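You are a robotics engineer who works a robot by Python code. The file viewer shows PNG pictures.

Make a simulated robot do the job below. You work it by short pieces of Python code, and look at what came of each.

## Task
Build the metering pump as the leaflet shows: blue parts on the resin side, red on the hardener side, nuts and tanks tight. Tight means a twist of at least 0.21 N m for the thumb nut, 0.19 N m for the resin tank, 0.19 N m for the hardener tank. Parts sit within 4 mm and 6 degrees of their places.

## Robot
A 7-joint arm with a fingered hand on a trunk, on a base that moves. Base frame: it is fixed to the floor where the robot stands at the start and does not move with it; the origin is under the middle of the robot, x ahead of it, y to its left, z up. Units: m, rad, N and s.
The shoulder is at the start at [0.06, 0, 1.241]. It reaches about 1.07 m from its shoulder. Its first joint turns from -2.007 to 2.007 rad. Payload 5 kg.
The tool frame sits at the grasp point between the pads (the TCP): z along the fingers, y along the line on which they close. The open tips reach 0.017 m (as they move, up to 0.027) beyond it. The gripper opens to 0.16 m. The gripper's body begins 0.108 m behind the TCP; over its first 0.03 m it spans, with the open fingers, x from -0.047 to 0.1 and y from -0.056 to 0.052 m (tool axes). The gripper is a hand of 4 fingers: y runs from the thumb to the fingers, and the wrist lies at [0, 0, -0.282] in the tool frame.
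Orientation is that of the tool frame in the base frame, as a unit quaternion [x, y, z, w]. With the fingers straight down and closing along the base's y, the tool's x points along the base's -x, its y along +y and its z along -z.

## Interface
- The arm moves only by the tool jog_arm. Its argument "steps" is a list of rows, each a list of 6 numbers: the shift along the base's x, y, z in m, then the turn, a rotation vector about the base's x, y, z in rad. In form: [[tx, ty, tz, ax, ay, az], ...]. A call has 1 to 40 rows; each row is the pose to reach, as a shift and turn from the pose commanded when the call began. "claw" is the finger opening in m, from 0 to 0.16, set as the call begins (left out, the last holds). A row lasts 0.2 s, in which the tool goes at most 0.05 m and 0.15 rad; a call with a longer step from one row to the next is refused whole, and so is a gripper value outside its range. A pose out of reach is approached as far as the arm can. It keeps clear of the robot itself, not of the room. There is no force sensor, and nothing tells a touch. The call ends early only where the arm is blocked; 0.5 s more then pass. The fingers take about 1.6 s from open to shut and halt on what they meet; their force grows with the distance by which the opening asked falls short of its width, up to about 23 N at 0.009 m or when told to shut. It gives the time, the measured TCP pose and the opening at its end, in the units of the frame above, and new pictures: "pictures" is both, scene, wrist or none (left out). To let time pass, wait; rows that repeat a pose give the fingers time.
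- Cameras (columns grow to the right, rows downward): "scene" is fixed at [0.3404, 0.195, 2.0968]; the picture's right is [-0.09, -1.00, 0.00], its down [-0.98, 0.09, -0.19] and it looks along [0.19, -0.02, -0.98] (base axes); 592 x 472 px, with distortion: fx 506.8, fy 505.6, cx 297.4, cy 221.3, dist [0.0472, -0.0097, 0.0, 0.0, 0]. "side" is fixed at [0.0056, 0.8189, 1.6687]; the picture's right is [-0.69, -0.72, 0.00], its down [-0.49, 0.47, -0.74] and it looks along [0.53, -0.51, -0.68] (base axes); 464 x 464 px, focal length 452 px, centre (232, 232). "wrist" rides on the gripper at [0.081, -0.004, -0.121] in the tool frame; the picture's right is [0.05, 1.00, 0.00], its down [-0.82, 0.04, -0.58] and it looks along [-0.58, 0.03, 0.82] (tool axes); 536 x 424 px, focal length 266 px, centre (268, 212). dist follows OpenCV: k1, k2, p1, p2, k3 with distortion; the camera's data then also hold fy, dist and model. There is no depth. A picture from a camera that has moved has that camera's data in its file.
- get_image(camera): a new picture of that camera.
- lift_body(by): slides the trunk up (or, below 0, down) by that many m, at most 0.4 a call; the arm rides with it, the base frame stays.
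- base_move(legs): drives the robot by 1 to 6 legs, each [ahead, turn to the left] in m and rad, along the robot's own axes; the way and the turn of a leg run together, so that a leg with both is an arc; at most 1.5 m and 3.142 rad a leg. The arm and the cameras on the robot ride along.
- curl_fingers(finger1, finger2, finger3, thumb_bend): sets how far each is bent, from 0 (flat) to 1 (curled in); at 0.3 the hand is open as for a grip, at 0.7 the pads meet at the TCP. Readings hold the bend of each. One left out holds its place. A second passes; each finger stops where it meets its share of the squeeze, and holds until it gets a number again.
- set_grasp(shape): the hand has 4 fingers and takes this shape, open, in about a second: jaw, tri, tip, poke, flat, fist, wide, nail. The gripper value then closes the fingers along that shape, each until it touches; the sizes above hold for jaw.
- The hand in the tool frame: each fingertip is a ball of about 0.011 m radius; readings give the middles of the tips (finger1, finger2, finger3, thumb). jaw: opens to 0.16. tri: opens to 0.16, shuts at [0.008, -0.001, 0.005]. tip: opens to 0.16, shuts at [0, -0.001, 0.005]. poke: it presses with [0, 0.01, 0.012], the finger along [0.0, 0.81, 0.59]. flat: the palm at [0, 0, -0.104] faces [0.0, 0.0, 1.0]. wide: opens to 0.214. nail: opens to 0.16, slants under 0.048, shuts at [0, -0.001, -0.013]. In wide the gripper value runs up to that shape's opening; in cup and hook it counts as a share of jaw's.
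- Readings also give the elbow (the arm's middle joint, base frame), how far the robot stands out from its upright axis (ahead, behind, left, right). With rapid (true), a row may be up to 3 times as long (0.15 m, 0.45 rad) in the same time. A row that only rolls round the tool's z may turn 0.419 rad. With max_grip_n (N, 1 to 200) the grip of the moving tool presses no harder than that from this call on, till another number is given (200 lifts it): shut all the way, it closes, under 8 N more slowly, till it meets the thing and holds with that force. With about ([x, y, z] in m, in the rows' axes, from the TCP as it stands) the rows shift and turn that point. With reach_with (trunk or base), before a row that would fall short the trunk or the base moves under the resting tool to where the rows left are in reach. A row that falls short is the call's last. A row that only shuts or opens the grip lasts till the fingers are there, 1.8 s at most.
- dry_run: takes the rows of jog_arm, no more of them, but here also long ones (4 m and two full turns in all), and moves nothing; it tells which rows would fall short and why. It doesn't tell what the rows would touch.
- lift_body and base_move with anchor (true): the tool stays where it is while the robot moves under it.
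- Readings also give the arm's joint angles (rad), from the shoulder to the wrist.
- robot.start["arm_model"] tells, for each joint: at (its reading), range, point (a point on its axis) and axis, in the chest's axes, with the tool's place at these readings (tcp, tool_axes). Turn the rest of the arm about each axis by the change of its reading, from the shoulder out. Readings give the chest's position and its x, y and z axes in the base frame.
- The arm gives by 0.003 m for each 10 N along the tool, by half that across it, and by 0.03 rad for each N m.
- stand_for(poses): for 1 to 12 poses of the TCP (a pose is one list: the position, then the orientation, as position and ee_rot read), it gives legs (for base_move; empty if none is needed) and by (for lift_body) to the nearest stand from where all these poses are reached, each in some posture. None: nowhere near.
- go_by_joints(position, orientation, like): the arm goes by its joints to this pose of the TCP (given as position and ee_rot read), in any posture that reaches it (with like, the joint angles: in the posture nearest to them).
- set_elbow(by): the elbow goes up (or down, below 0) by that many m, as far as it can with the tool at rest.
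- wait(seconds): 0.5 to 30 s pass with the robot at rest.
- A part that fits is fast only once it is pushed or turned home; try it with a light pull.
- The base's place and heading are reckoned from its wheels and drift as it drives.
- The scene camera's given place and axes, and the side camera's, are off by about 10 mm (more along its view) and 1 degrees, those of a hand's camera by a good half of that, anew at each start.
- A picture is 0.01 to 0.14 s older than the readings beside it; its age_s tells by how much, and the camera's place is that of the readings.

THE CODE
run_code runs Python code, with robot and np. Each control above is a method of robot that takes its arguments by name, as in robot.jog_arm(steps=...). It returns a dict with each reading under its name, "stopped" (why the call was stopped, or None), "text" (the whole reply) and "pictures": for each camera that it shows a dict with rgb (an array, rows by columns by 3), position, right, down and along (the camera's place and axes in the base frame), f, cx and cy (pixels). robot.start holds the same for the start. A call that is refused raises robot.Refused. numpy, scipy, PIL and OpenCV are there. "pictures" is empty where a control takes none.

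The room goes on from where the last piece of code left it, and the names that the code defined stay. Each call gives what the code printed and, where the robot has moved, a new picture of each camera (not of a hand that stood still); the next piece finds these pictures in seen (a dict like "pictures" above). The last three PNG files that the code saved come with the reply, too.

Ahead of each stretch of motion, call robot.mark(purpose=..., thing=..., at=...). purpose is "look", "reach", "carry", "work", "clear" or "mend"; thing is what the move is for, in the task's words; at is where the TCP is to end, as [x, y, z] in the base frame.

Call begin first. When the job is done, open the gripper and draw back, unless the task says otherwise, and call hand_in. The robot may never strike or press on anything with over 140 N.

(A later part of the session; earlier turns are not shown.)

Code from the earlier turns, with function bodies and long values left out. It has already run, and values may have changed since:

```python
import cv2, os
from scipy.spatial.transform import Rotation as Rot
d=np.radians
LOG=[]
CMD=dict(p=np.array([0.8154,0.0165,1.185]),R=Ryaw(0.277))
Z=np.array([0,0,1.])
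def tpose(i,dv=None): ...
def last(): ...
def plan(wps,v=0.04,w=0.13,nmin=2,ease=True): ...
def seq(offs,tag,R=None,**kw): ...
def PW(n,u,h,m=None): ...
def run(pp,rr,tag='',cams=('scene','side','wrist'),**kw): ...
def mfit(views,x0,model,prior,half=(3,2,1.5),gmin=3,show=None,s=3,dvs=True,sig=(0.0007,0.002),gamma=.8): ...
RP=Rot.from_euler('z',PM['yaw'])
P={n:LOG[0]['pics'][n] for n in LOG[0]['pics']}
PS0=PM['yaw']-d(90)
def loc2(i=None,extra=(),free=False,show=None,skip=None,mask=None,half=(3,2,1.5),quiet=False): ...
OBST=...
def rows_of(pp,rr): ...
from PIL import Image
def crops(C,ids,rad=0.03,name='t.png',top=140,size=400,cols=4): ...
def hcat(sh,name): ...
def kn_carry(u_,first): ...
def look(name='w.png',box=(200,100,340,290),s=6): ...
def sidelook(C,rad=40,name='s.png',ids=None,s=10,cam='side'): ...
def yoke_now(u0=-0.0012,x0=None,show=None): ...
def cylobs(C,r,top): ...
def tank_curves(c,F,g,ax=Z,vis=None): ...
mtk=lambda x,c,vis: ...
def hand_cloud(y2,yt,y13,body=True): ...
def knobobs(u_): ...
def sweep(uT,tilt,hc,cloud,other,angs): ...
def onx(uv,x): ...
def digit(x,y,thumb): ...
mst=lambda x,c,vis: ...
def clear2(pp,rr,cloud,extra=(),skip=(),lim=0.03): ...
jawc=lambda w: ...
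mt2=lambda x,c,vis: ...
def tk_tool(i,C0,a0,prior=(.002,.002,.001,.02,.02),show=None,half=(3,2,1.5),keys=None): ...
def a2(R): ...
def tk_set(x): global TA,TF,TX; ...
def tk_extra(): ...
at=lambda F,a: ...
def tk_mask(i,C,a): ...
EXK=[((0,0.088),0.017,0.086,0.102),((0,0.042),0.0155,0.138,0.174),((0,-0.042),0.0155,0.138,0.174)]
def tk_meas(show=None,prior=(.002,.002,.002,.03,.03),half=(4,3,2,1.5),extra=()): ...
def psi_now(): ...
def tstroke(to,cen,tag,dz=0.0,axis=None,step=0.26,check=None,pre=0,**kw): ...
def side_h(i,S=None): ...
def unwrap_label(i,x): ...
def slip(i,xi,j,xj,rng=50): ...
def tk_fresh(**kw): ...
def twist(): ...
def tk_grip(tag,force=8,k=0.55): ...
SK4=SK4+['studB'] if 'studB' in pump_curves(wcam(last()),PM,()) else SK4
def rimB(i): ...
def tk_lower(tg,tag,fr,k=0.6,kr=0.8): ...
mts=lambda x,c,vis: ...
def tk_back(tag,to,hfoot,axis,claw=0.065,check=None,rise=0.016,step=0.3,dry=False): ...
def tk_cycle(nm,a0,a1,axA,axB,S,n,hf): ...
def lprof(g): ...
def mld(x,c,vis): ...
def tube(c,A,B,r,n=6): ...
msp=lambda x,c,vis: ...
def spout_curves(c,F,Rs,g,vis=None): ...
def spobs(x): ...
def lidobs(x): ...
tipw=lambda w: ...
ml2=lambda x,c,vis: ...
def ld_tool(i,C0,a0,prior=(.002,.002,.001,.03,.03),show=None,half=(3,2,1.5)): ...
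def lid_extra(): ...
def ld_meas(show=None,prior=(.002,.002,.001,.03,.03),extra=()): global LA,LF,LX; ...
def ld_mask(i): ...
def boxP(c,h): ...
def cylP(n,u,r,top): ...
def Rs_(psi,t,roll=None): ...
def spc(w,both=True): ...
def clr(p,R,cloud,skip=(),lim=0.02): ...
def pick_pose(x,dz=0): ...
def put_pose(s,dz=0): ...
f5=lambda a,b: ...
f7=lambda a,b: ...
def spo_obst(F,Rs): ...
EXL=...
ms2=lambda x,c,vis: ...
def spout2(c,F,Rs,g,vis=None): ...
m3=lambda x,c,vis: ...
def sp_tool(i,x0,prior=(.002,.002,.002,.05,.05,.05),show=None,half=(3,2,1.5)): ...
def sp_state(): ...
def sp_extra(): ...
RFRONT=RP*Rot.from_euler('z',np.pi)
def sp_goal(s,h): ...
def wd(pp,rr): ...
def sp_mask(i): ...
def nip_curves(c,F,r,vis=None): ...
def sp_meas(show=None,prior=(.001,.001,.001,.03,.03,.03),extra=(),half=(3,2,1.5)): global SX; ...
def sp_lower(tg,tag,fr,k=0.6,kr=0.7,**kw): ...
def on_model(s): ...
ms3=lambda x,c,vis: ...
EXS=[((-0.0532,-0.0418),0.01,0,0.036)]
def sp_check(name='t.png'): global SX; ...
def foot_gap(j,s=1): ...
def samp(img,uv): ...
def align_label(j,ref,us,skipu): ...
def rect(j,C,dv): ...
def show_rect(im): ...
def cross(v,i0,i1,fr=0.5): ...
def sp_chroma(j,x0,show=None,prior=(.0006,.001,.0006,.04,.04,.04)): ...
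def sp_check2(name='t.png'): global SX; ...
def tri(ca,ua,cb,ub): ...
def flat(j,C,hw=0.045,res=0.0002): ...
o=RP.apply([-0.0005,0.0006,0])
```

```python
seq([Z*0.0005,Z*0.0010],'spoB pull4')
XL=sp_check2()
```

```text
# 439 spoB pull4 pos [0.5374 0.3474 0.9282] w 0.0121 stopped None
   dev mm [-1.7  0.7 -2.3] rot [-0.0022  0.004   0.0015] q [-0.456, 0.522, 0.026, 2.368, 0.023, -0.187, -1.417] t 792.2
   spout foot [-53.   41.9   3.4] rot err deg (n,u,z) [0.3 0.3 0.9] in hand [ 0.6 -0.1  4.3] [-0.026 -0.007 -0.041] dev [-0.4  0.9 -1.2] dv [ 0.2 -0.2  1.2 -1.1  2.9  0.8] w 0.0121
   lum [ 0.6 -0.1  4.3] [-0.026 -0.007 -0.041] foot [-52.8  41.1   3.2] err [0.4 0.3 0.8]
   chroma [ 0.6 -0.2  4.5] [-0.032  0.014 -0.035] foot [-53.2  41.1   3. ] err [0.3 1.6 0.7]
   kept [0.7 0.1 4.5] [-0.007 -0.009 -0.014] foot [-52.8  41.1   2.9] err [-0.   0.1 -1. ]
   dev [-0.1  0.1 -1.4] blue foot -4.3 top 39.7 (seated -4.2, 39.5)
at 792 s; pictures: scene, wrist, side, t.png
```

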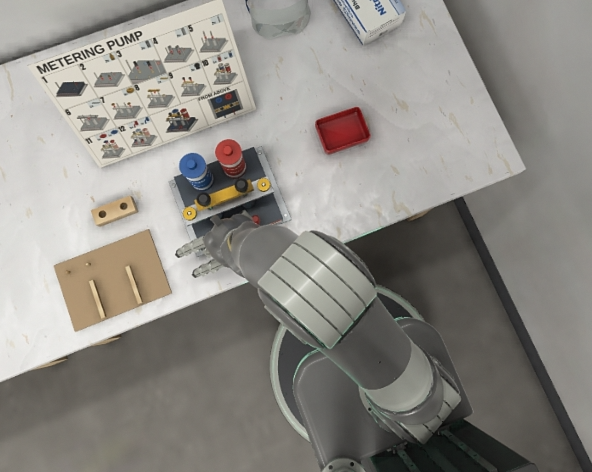

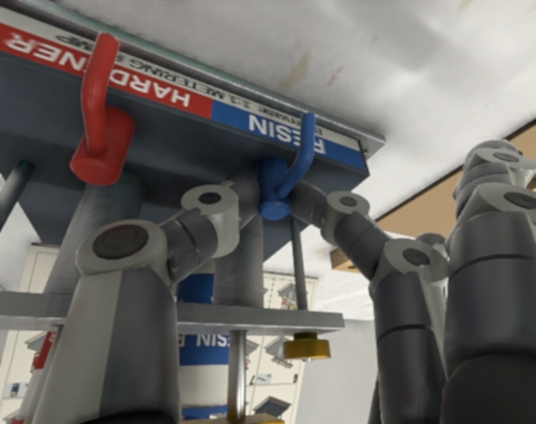

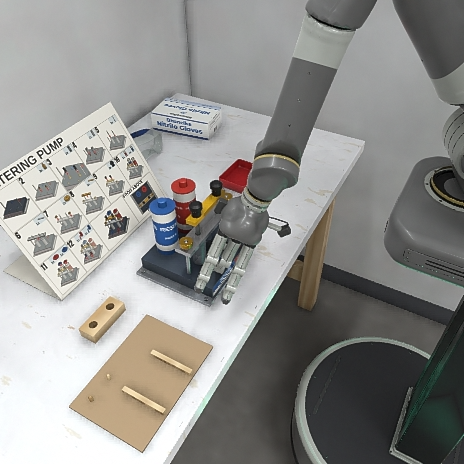

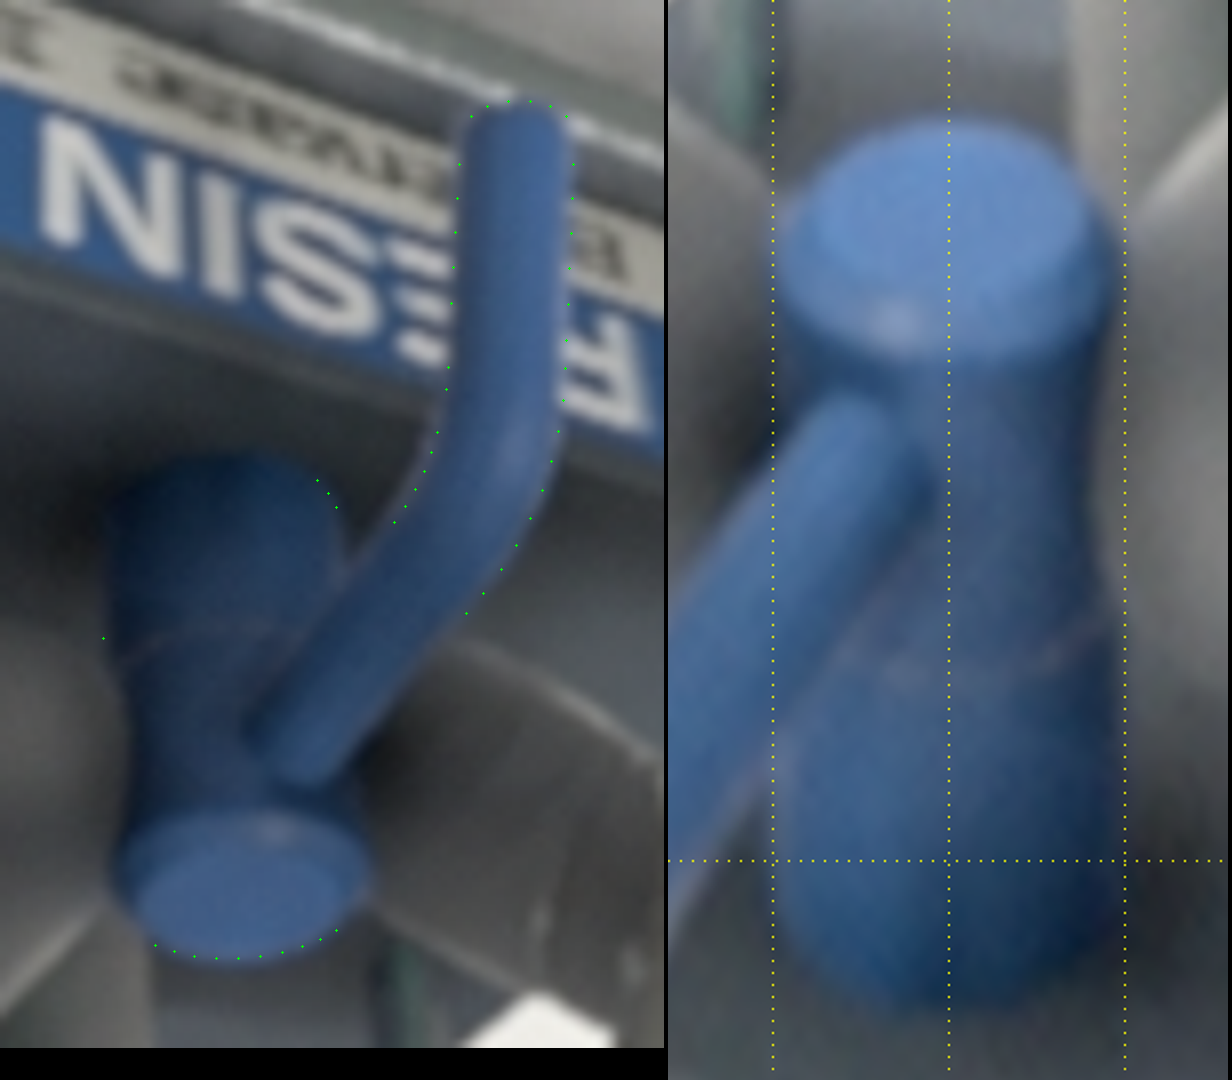

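```python
OBST['spoBon']=spo_obst(PW(-0.0529,0.0413,0.003),RFRONT);OBST['spoRon']=spo_obst(PW(-0.053,-0.0422,0.003),RFRONT);OBST.pop('nipB',None)
p0=CMD['p'].copy();Rc=CMD['R'];nP=RP.apply([1,0,0])
up=[-Z*0.0017,-Z*0.0017,-Z*0.0017,Z*0.003-nP*0.001,Z*0.014-nP*0.004,Z*0.028-nP*0.008,Z*0.038-nP*0.012]
clear2(p0+np.array(up),Rot.concatenate([Rc]*len(up)),spc(0.027))
robot.mark(purpose='clear',thing='blue spout',at=[float(v) for v in p0+up[-1]])
seq(up,'spoB release',claw=0.028)
i=last();sh=[];loc2(i,extra=EXK+EXL+EXS+[((-0.0532,0.0418),0.01,0,0.036)],skip=list(SK4)+['nip'],half=(4,3,2,1.5))
for s in (1,-1):
    xo=mfit([(i,'wrist')],[-0.053,s*0.0418,0.003,0,0,0],on_model(s),(.0005,.001,.003,.03,.03,.08),half=(4,3,2,1.5),gmin=2,dvs=False,show=sh,s=6);print(s,np.degrees(xo[3:]).round(1))
hcat(sh,'t.png')
```

```text
clearance block 9 mm at row 0/7 [0.004, -0.028, 0.016]
  clearance bridge 7 mm at row 0/7 [-0.016, -0.075, -0.044]
  clearance pisR 24 mm at row 0/7 [-0.016, -0.075, -0.044]
  clearance yoke 21 mm at row 0/7 [-0.047, -0.056, -0.108]
  clearance knR 27 mm at row 3/7 [-0.047, -0.056, -0.108]
  clearance barB 19 mm at row 0/7 [-0.004, -0.028, 0.016]
  clearance barR 13 mm at row 0/7 [-0.016, -0.075, -0.044]
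  clearance spoRon 20 mm at row 0/7 [0.016, -0.066, -0.035]
  clearance spoBon 3 mm at row 0/7 [0.0, 0.023, 0.008]
# 440 spoB release pos [0.5259 0.3434 0.9699] w 0.0264 stopped None
   dev mm [-1.8  0.3  1.4] rot [-0.0012  0.0059  0.0045] q [-0.473, 0.387, 0.023, 2.412, -0.002, -0.084, -1.428] t 794.1
loc2 440 dv [ 0.4 -0.6  0.1 -0.3  0.2 -1.2] bridge [-1.3  0.  86.2 -3.1] n 75 59
mfit [-0.0529  0.0416  0.0027 -0.0089  0.0098  0.0224] sd [ 0.43  0.26  0.38 10.55 13.27  4.84] n [62]
1 [-0.5  0.6  1.3]
mfit [-0.0528 -0.0414  0.0029 -0.0011 -0.0078  0.0018] sd [ 0.32  0.12  0.34  5.61 10.33  2.68] n [80]
-1 [-0.1 -0.4  0.1]
at 794 s; pictures: scene, wrist, side, t.png
```

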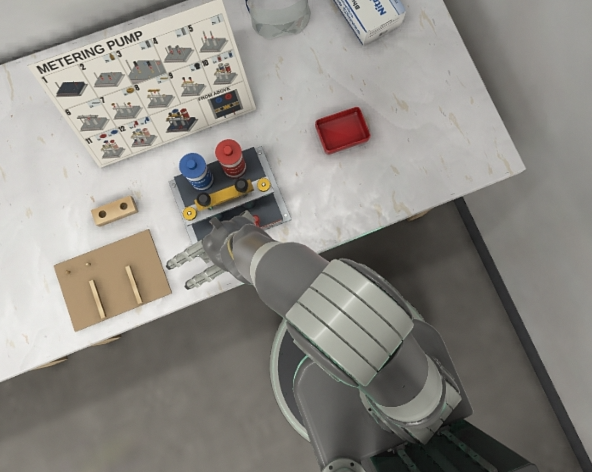

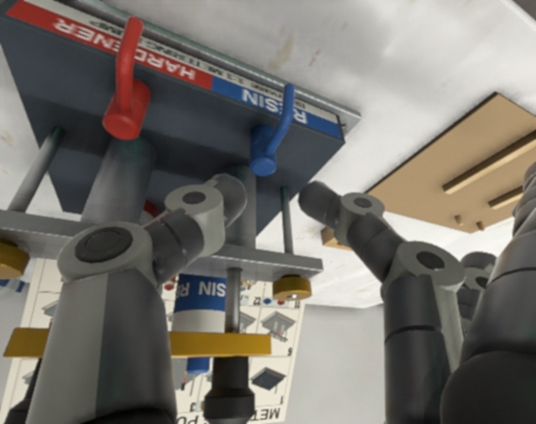

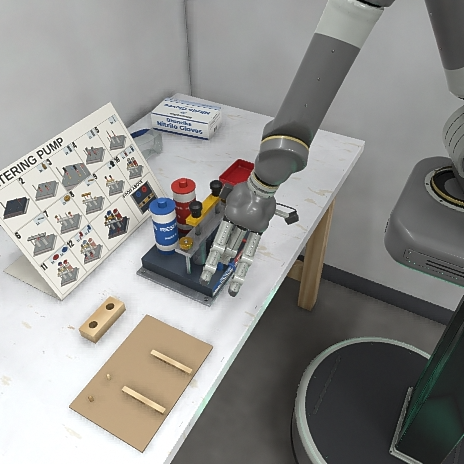

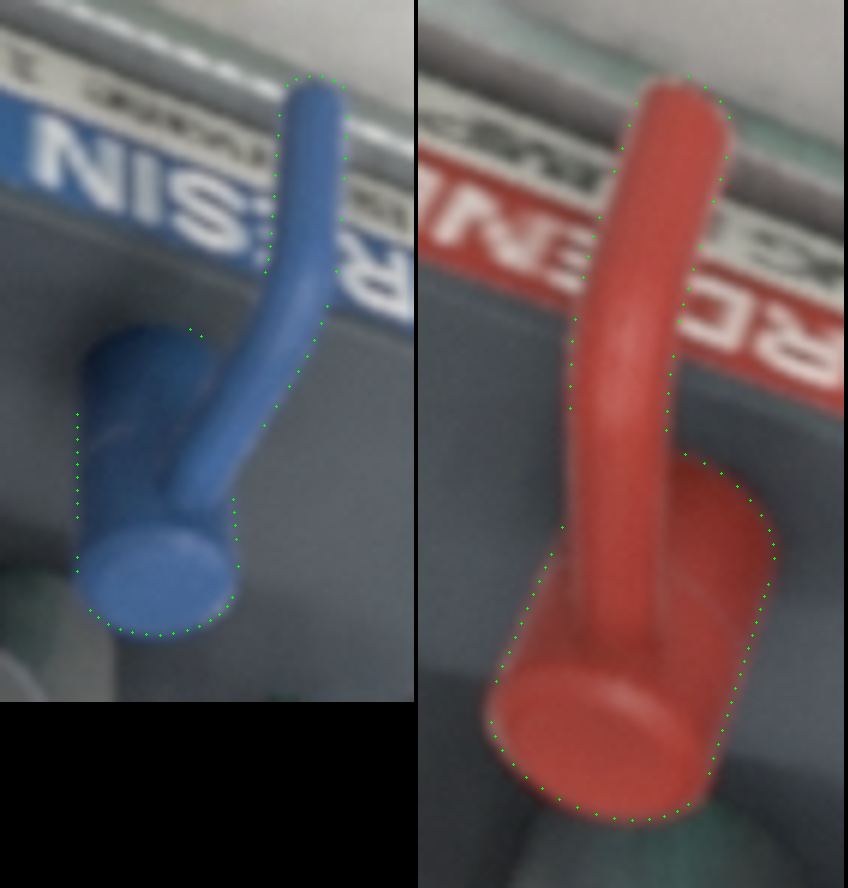

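```python
crops(PW(0,0.0882,0.09),[425,432,437,440],rad=0.028,name='a.png',top=220,size=450)
crops(PW(0,-0.0882,0.09),[413,414,420,440],rad=0.028,name='b.png',top=220,size=450)
a=[LOG[j]['pics']['wrist']['rgb'][230:424,140:400] for j in (420,440)];Image.fromarray(np.hstack(a)).resize((520*3,194*3),Image.BICUBIC).save('c.png')
```

```text
at 794 s; pictures: a.png, b.png, c.png
```

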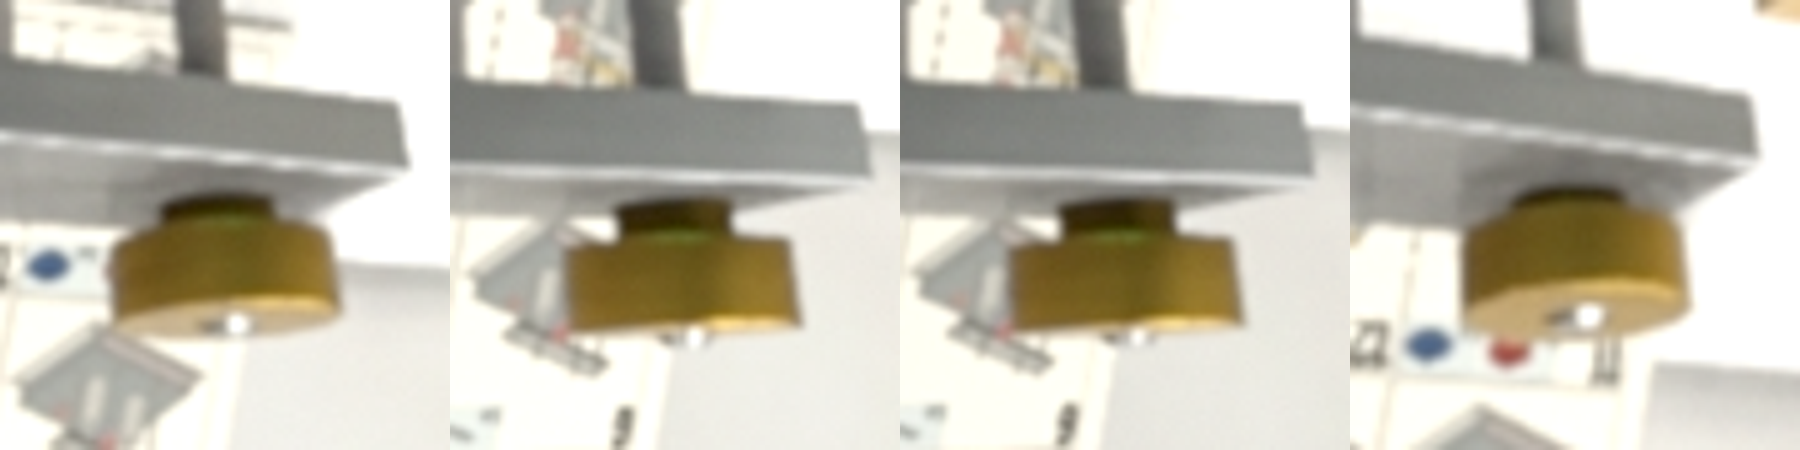

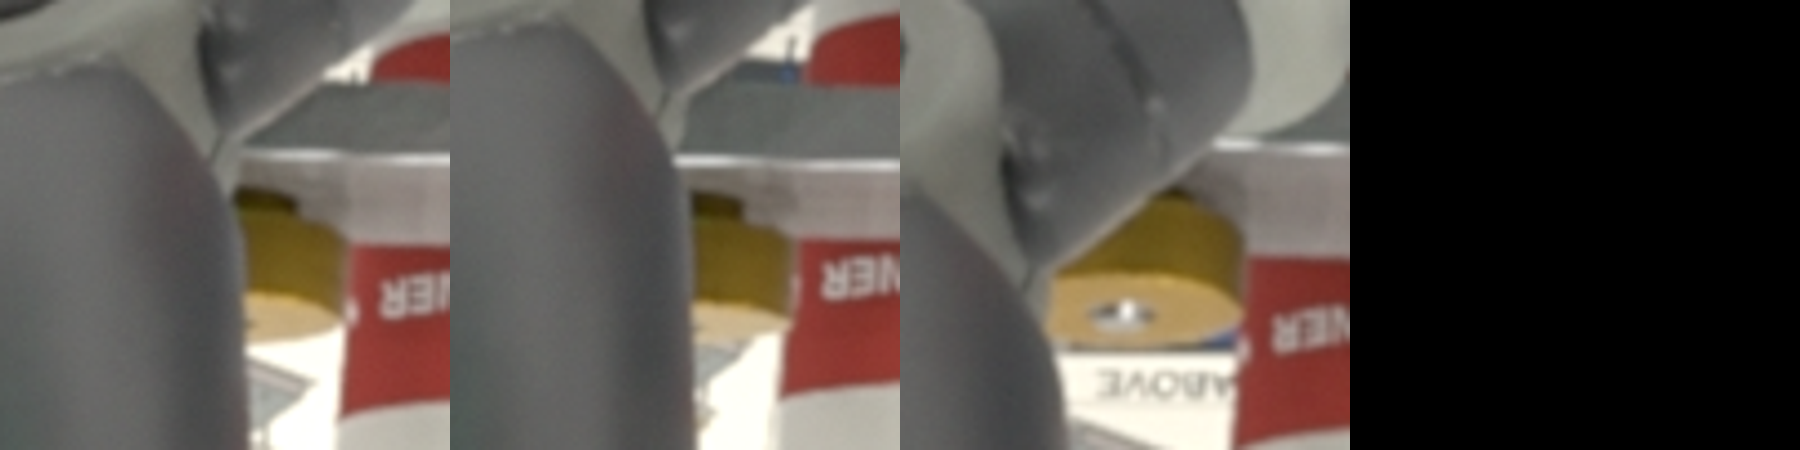

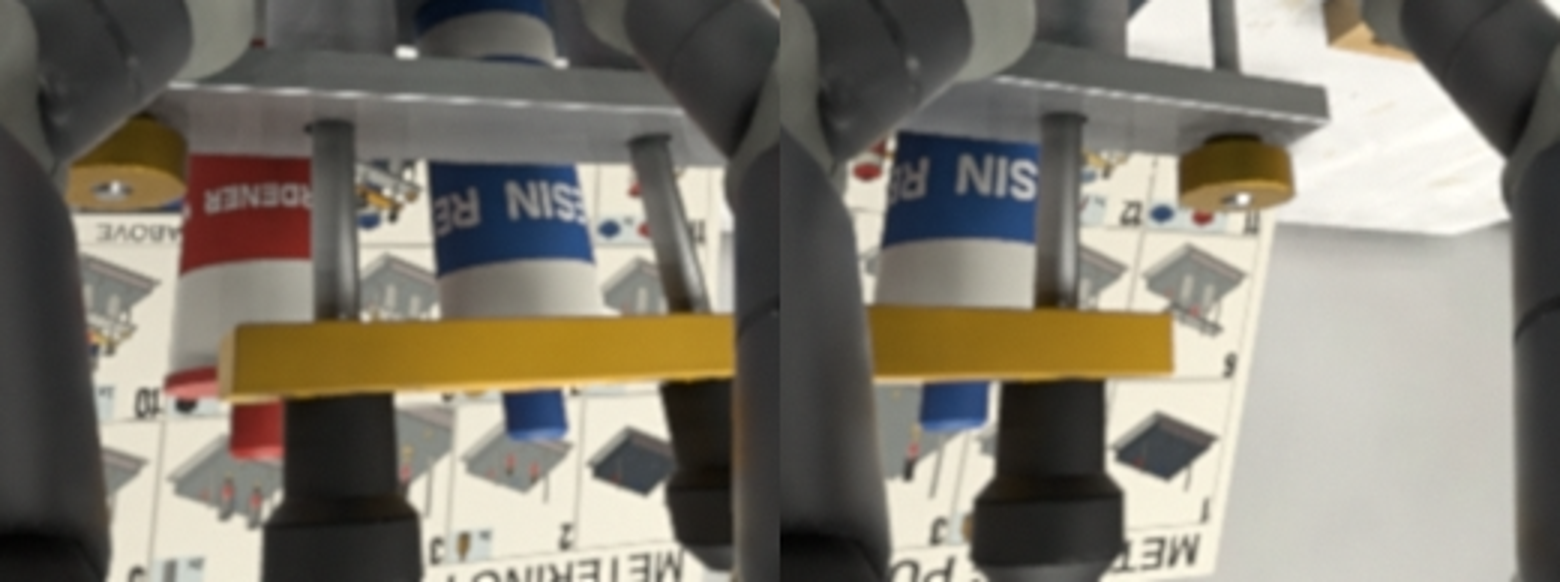

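```python
pe=PW(-0.115,0.075,0.20);Re=Rs_(PS0+d(100),d(10))
pp,rr=plan([(PW(-0.09,0.055,0.105),Rs_(PS0+d(105),d(18))),(pe,Re)],v=0.035)
print(len(pp),robot.dry_run(steps=rows_of(pp,rr))['text'][:60],wd(pp,rr).round(3));clear2(pp,rr,spc(0.08))
S,r=spc(0.08);mn=min((f(pp[j]+rr[j].apply(S))-r).min() for j in range(len(pp)) for f in OBST.values());print(mn)
if mn>0.012:
    robot.mark(purpose='clear',thing='metering pump',at=[float(v) for v in pe])
    run(pp,rr,'draw back',claw=0.08,max_grip_n=200)
    Image.fromarray(LOG[last()]['pics']['wrist']['rgb']).resize((1072,848),Image.BICUBIC).save('w.png')
    sidelook(PW(0.02,0,0.06),rad=75,name='s.png',s=7)
    a=[P['scene']['rgb'],LOG[last()]['pics']['scene']['rgb']];Image.fromarray(np.hstack(a)).resize((1776,708),Image.BICUBIC).save('c.png')
```

```text
7 every row is in reach
fingertips at the last pose, as now be [0.355 0.365 0.374 0.386 0.399 0.409 0.413]
  clearance bridge 23 mm at row 0/7 [0.0, -0.053, 0.006]
0.022941065503500512
# 441 draw back pos [0.4698 0.3635 1.0962] w 0.0796 stopped None
   dev mm [-0.4  1.6 -0.5] rot [-0.0051  0.0014 -0.0028] q [-0.824, 0.115, -0.195, 2.234, -0.185, 0.716, -1.321] t 795.9
at 796 s; pictures: scene, wrist, side, w.png, s.png, c.png
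```

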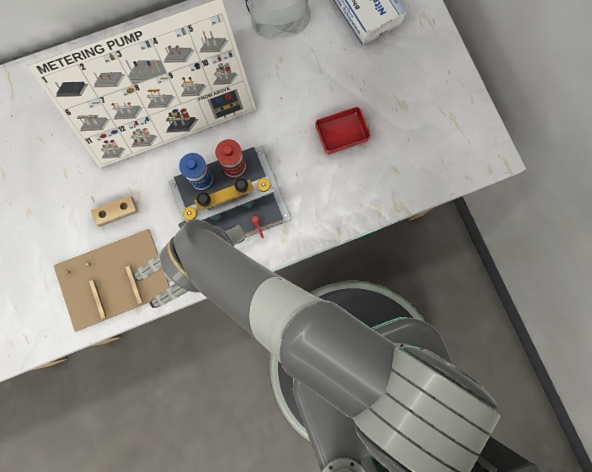

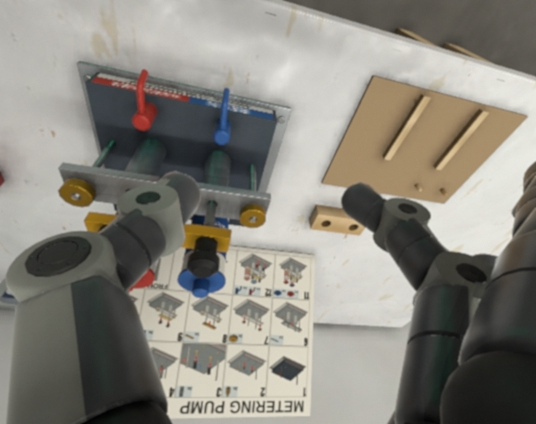

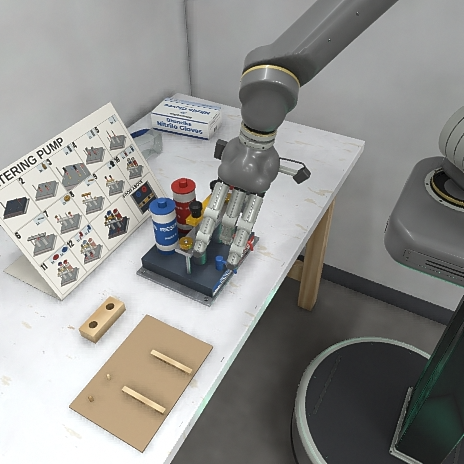

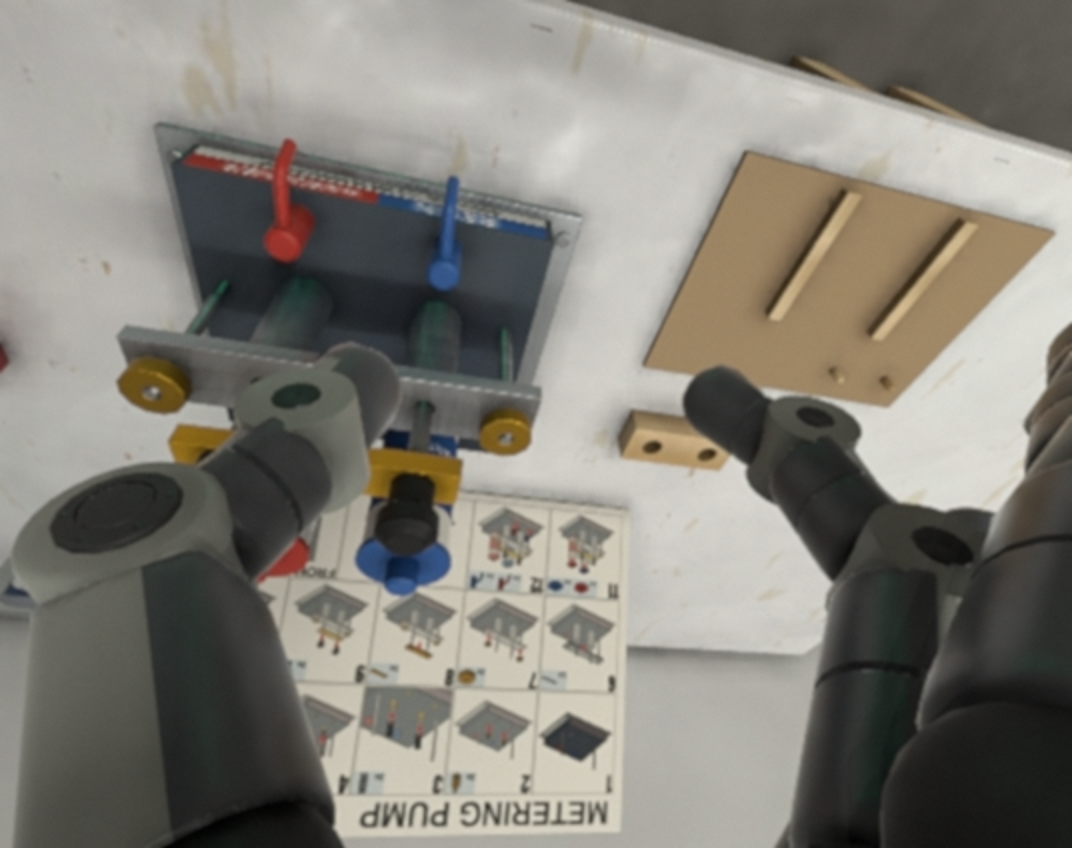

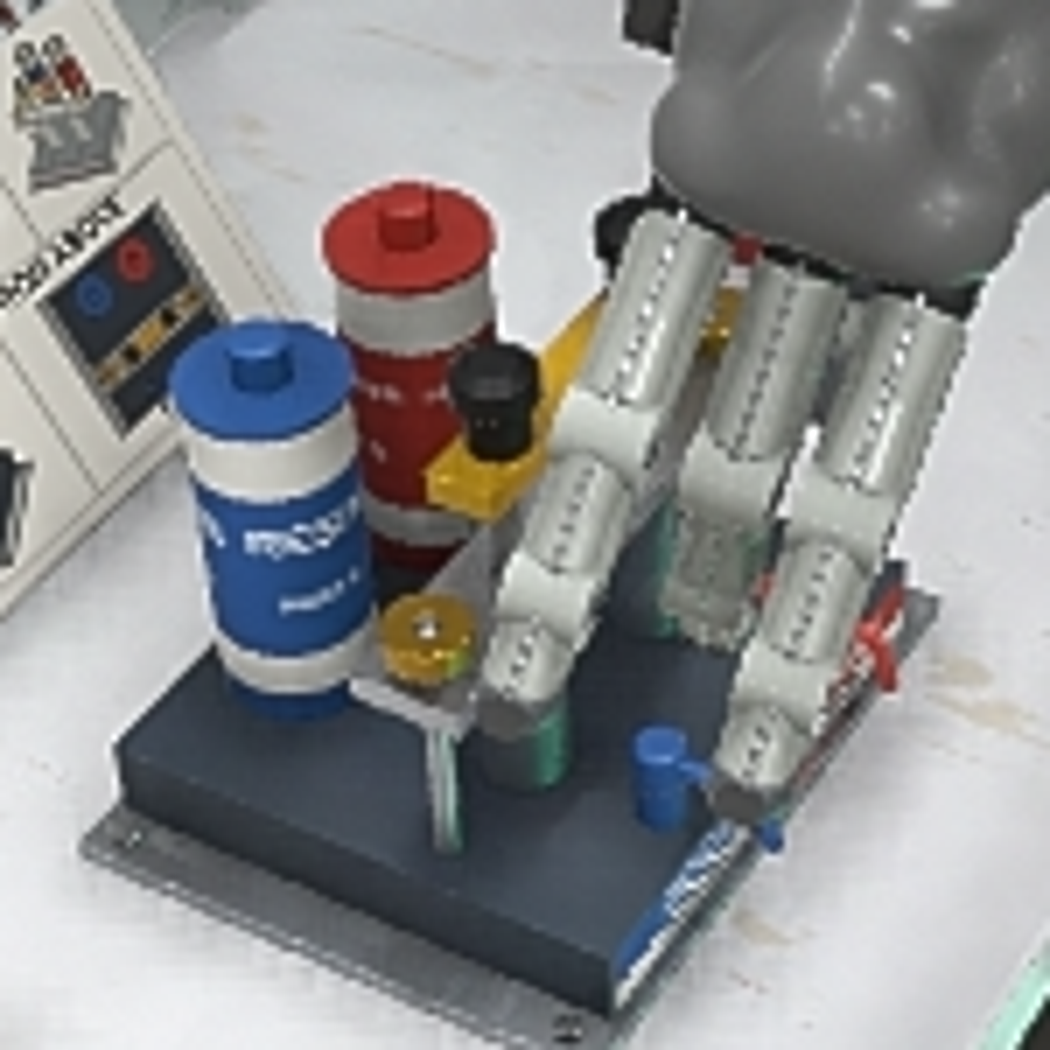

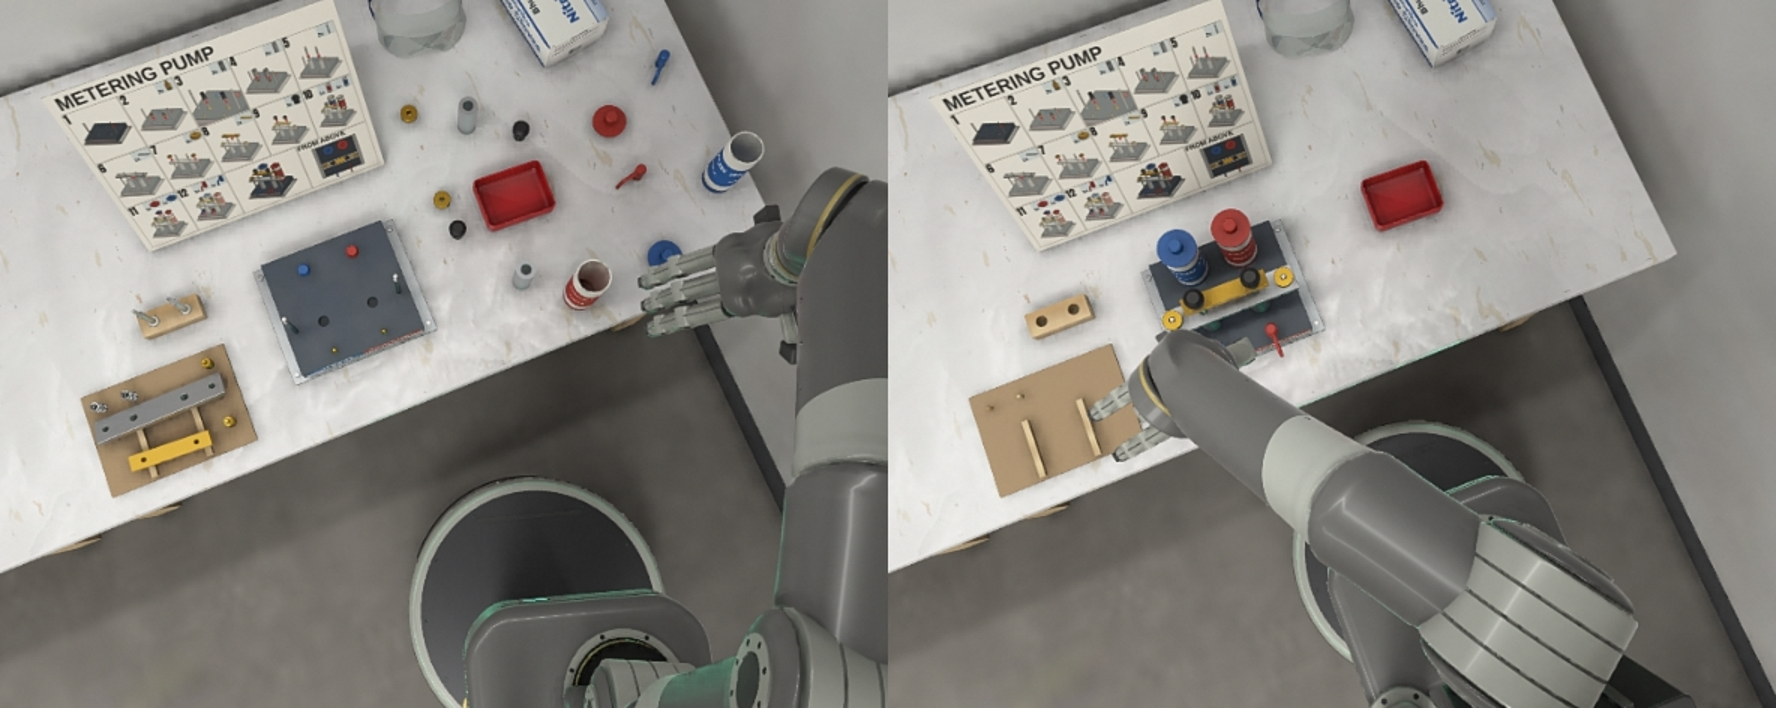

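```python
p,R=tpose(last());print(clr(p,R,spc(0.08),lim=0.13))
for nm,box in (('tray',(310,100,375,158)),('gloves',(330,0,410,48)),('goggles',(243,0,315,42)),('leaflet',(35,30,140,100))):
    a=P['scene']['rgb'][box[1]:box[3],box[0]:box[2]].mean(2).astype(np.float32);b=LOG[last()]['pics']['scene']['rgb'][box[1]:box[3],box[0]:box[2]].mean(2).astype(np.float32)
    print(nm,np.round(cv2.phaseCorrelate(a,b)[0],2))
```

```text
{'bridge': 118, 'pisR': 113, 'pisB': 95, 'nutB': 95, 'yoke': 92, 'knB': 82, 'knR': 100, 'barB': 127}
tray [-0.08  0.06]
gloves [-0.05 -0.05]
goggles [0.02 0.56]
leaflet [ 0.01 -0.01]
at 796 s; pictures: none, as the robot has not moved
```

Request:
hand_in()

```text
Handed in.
```

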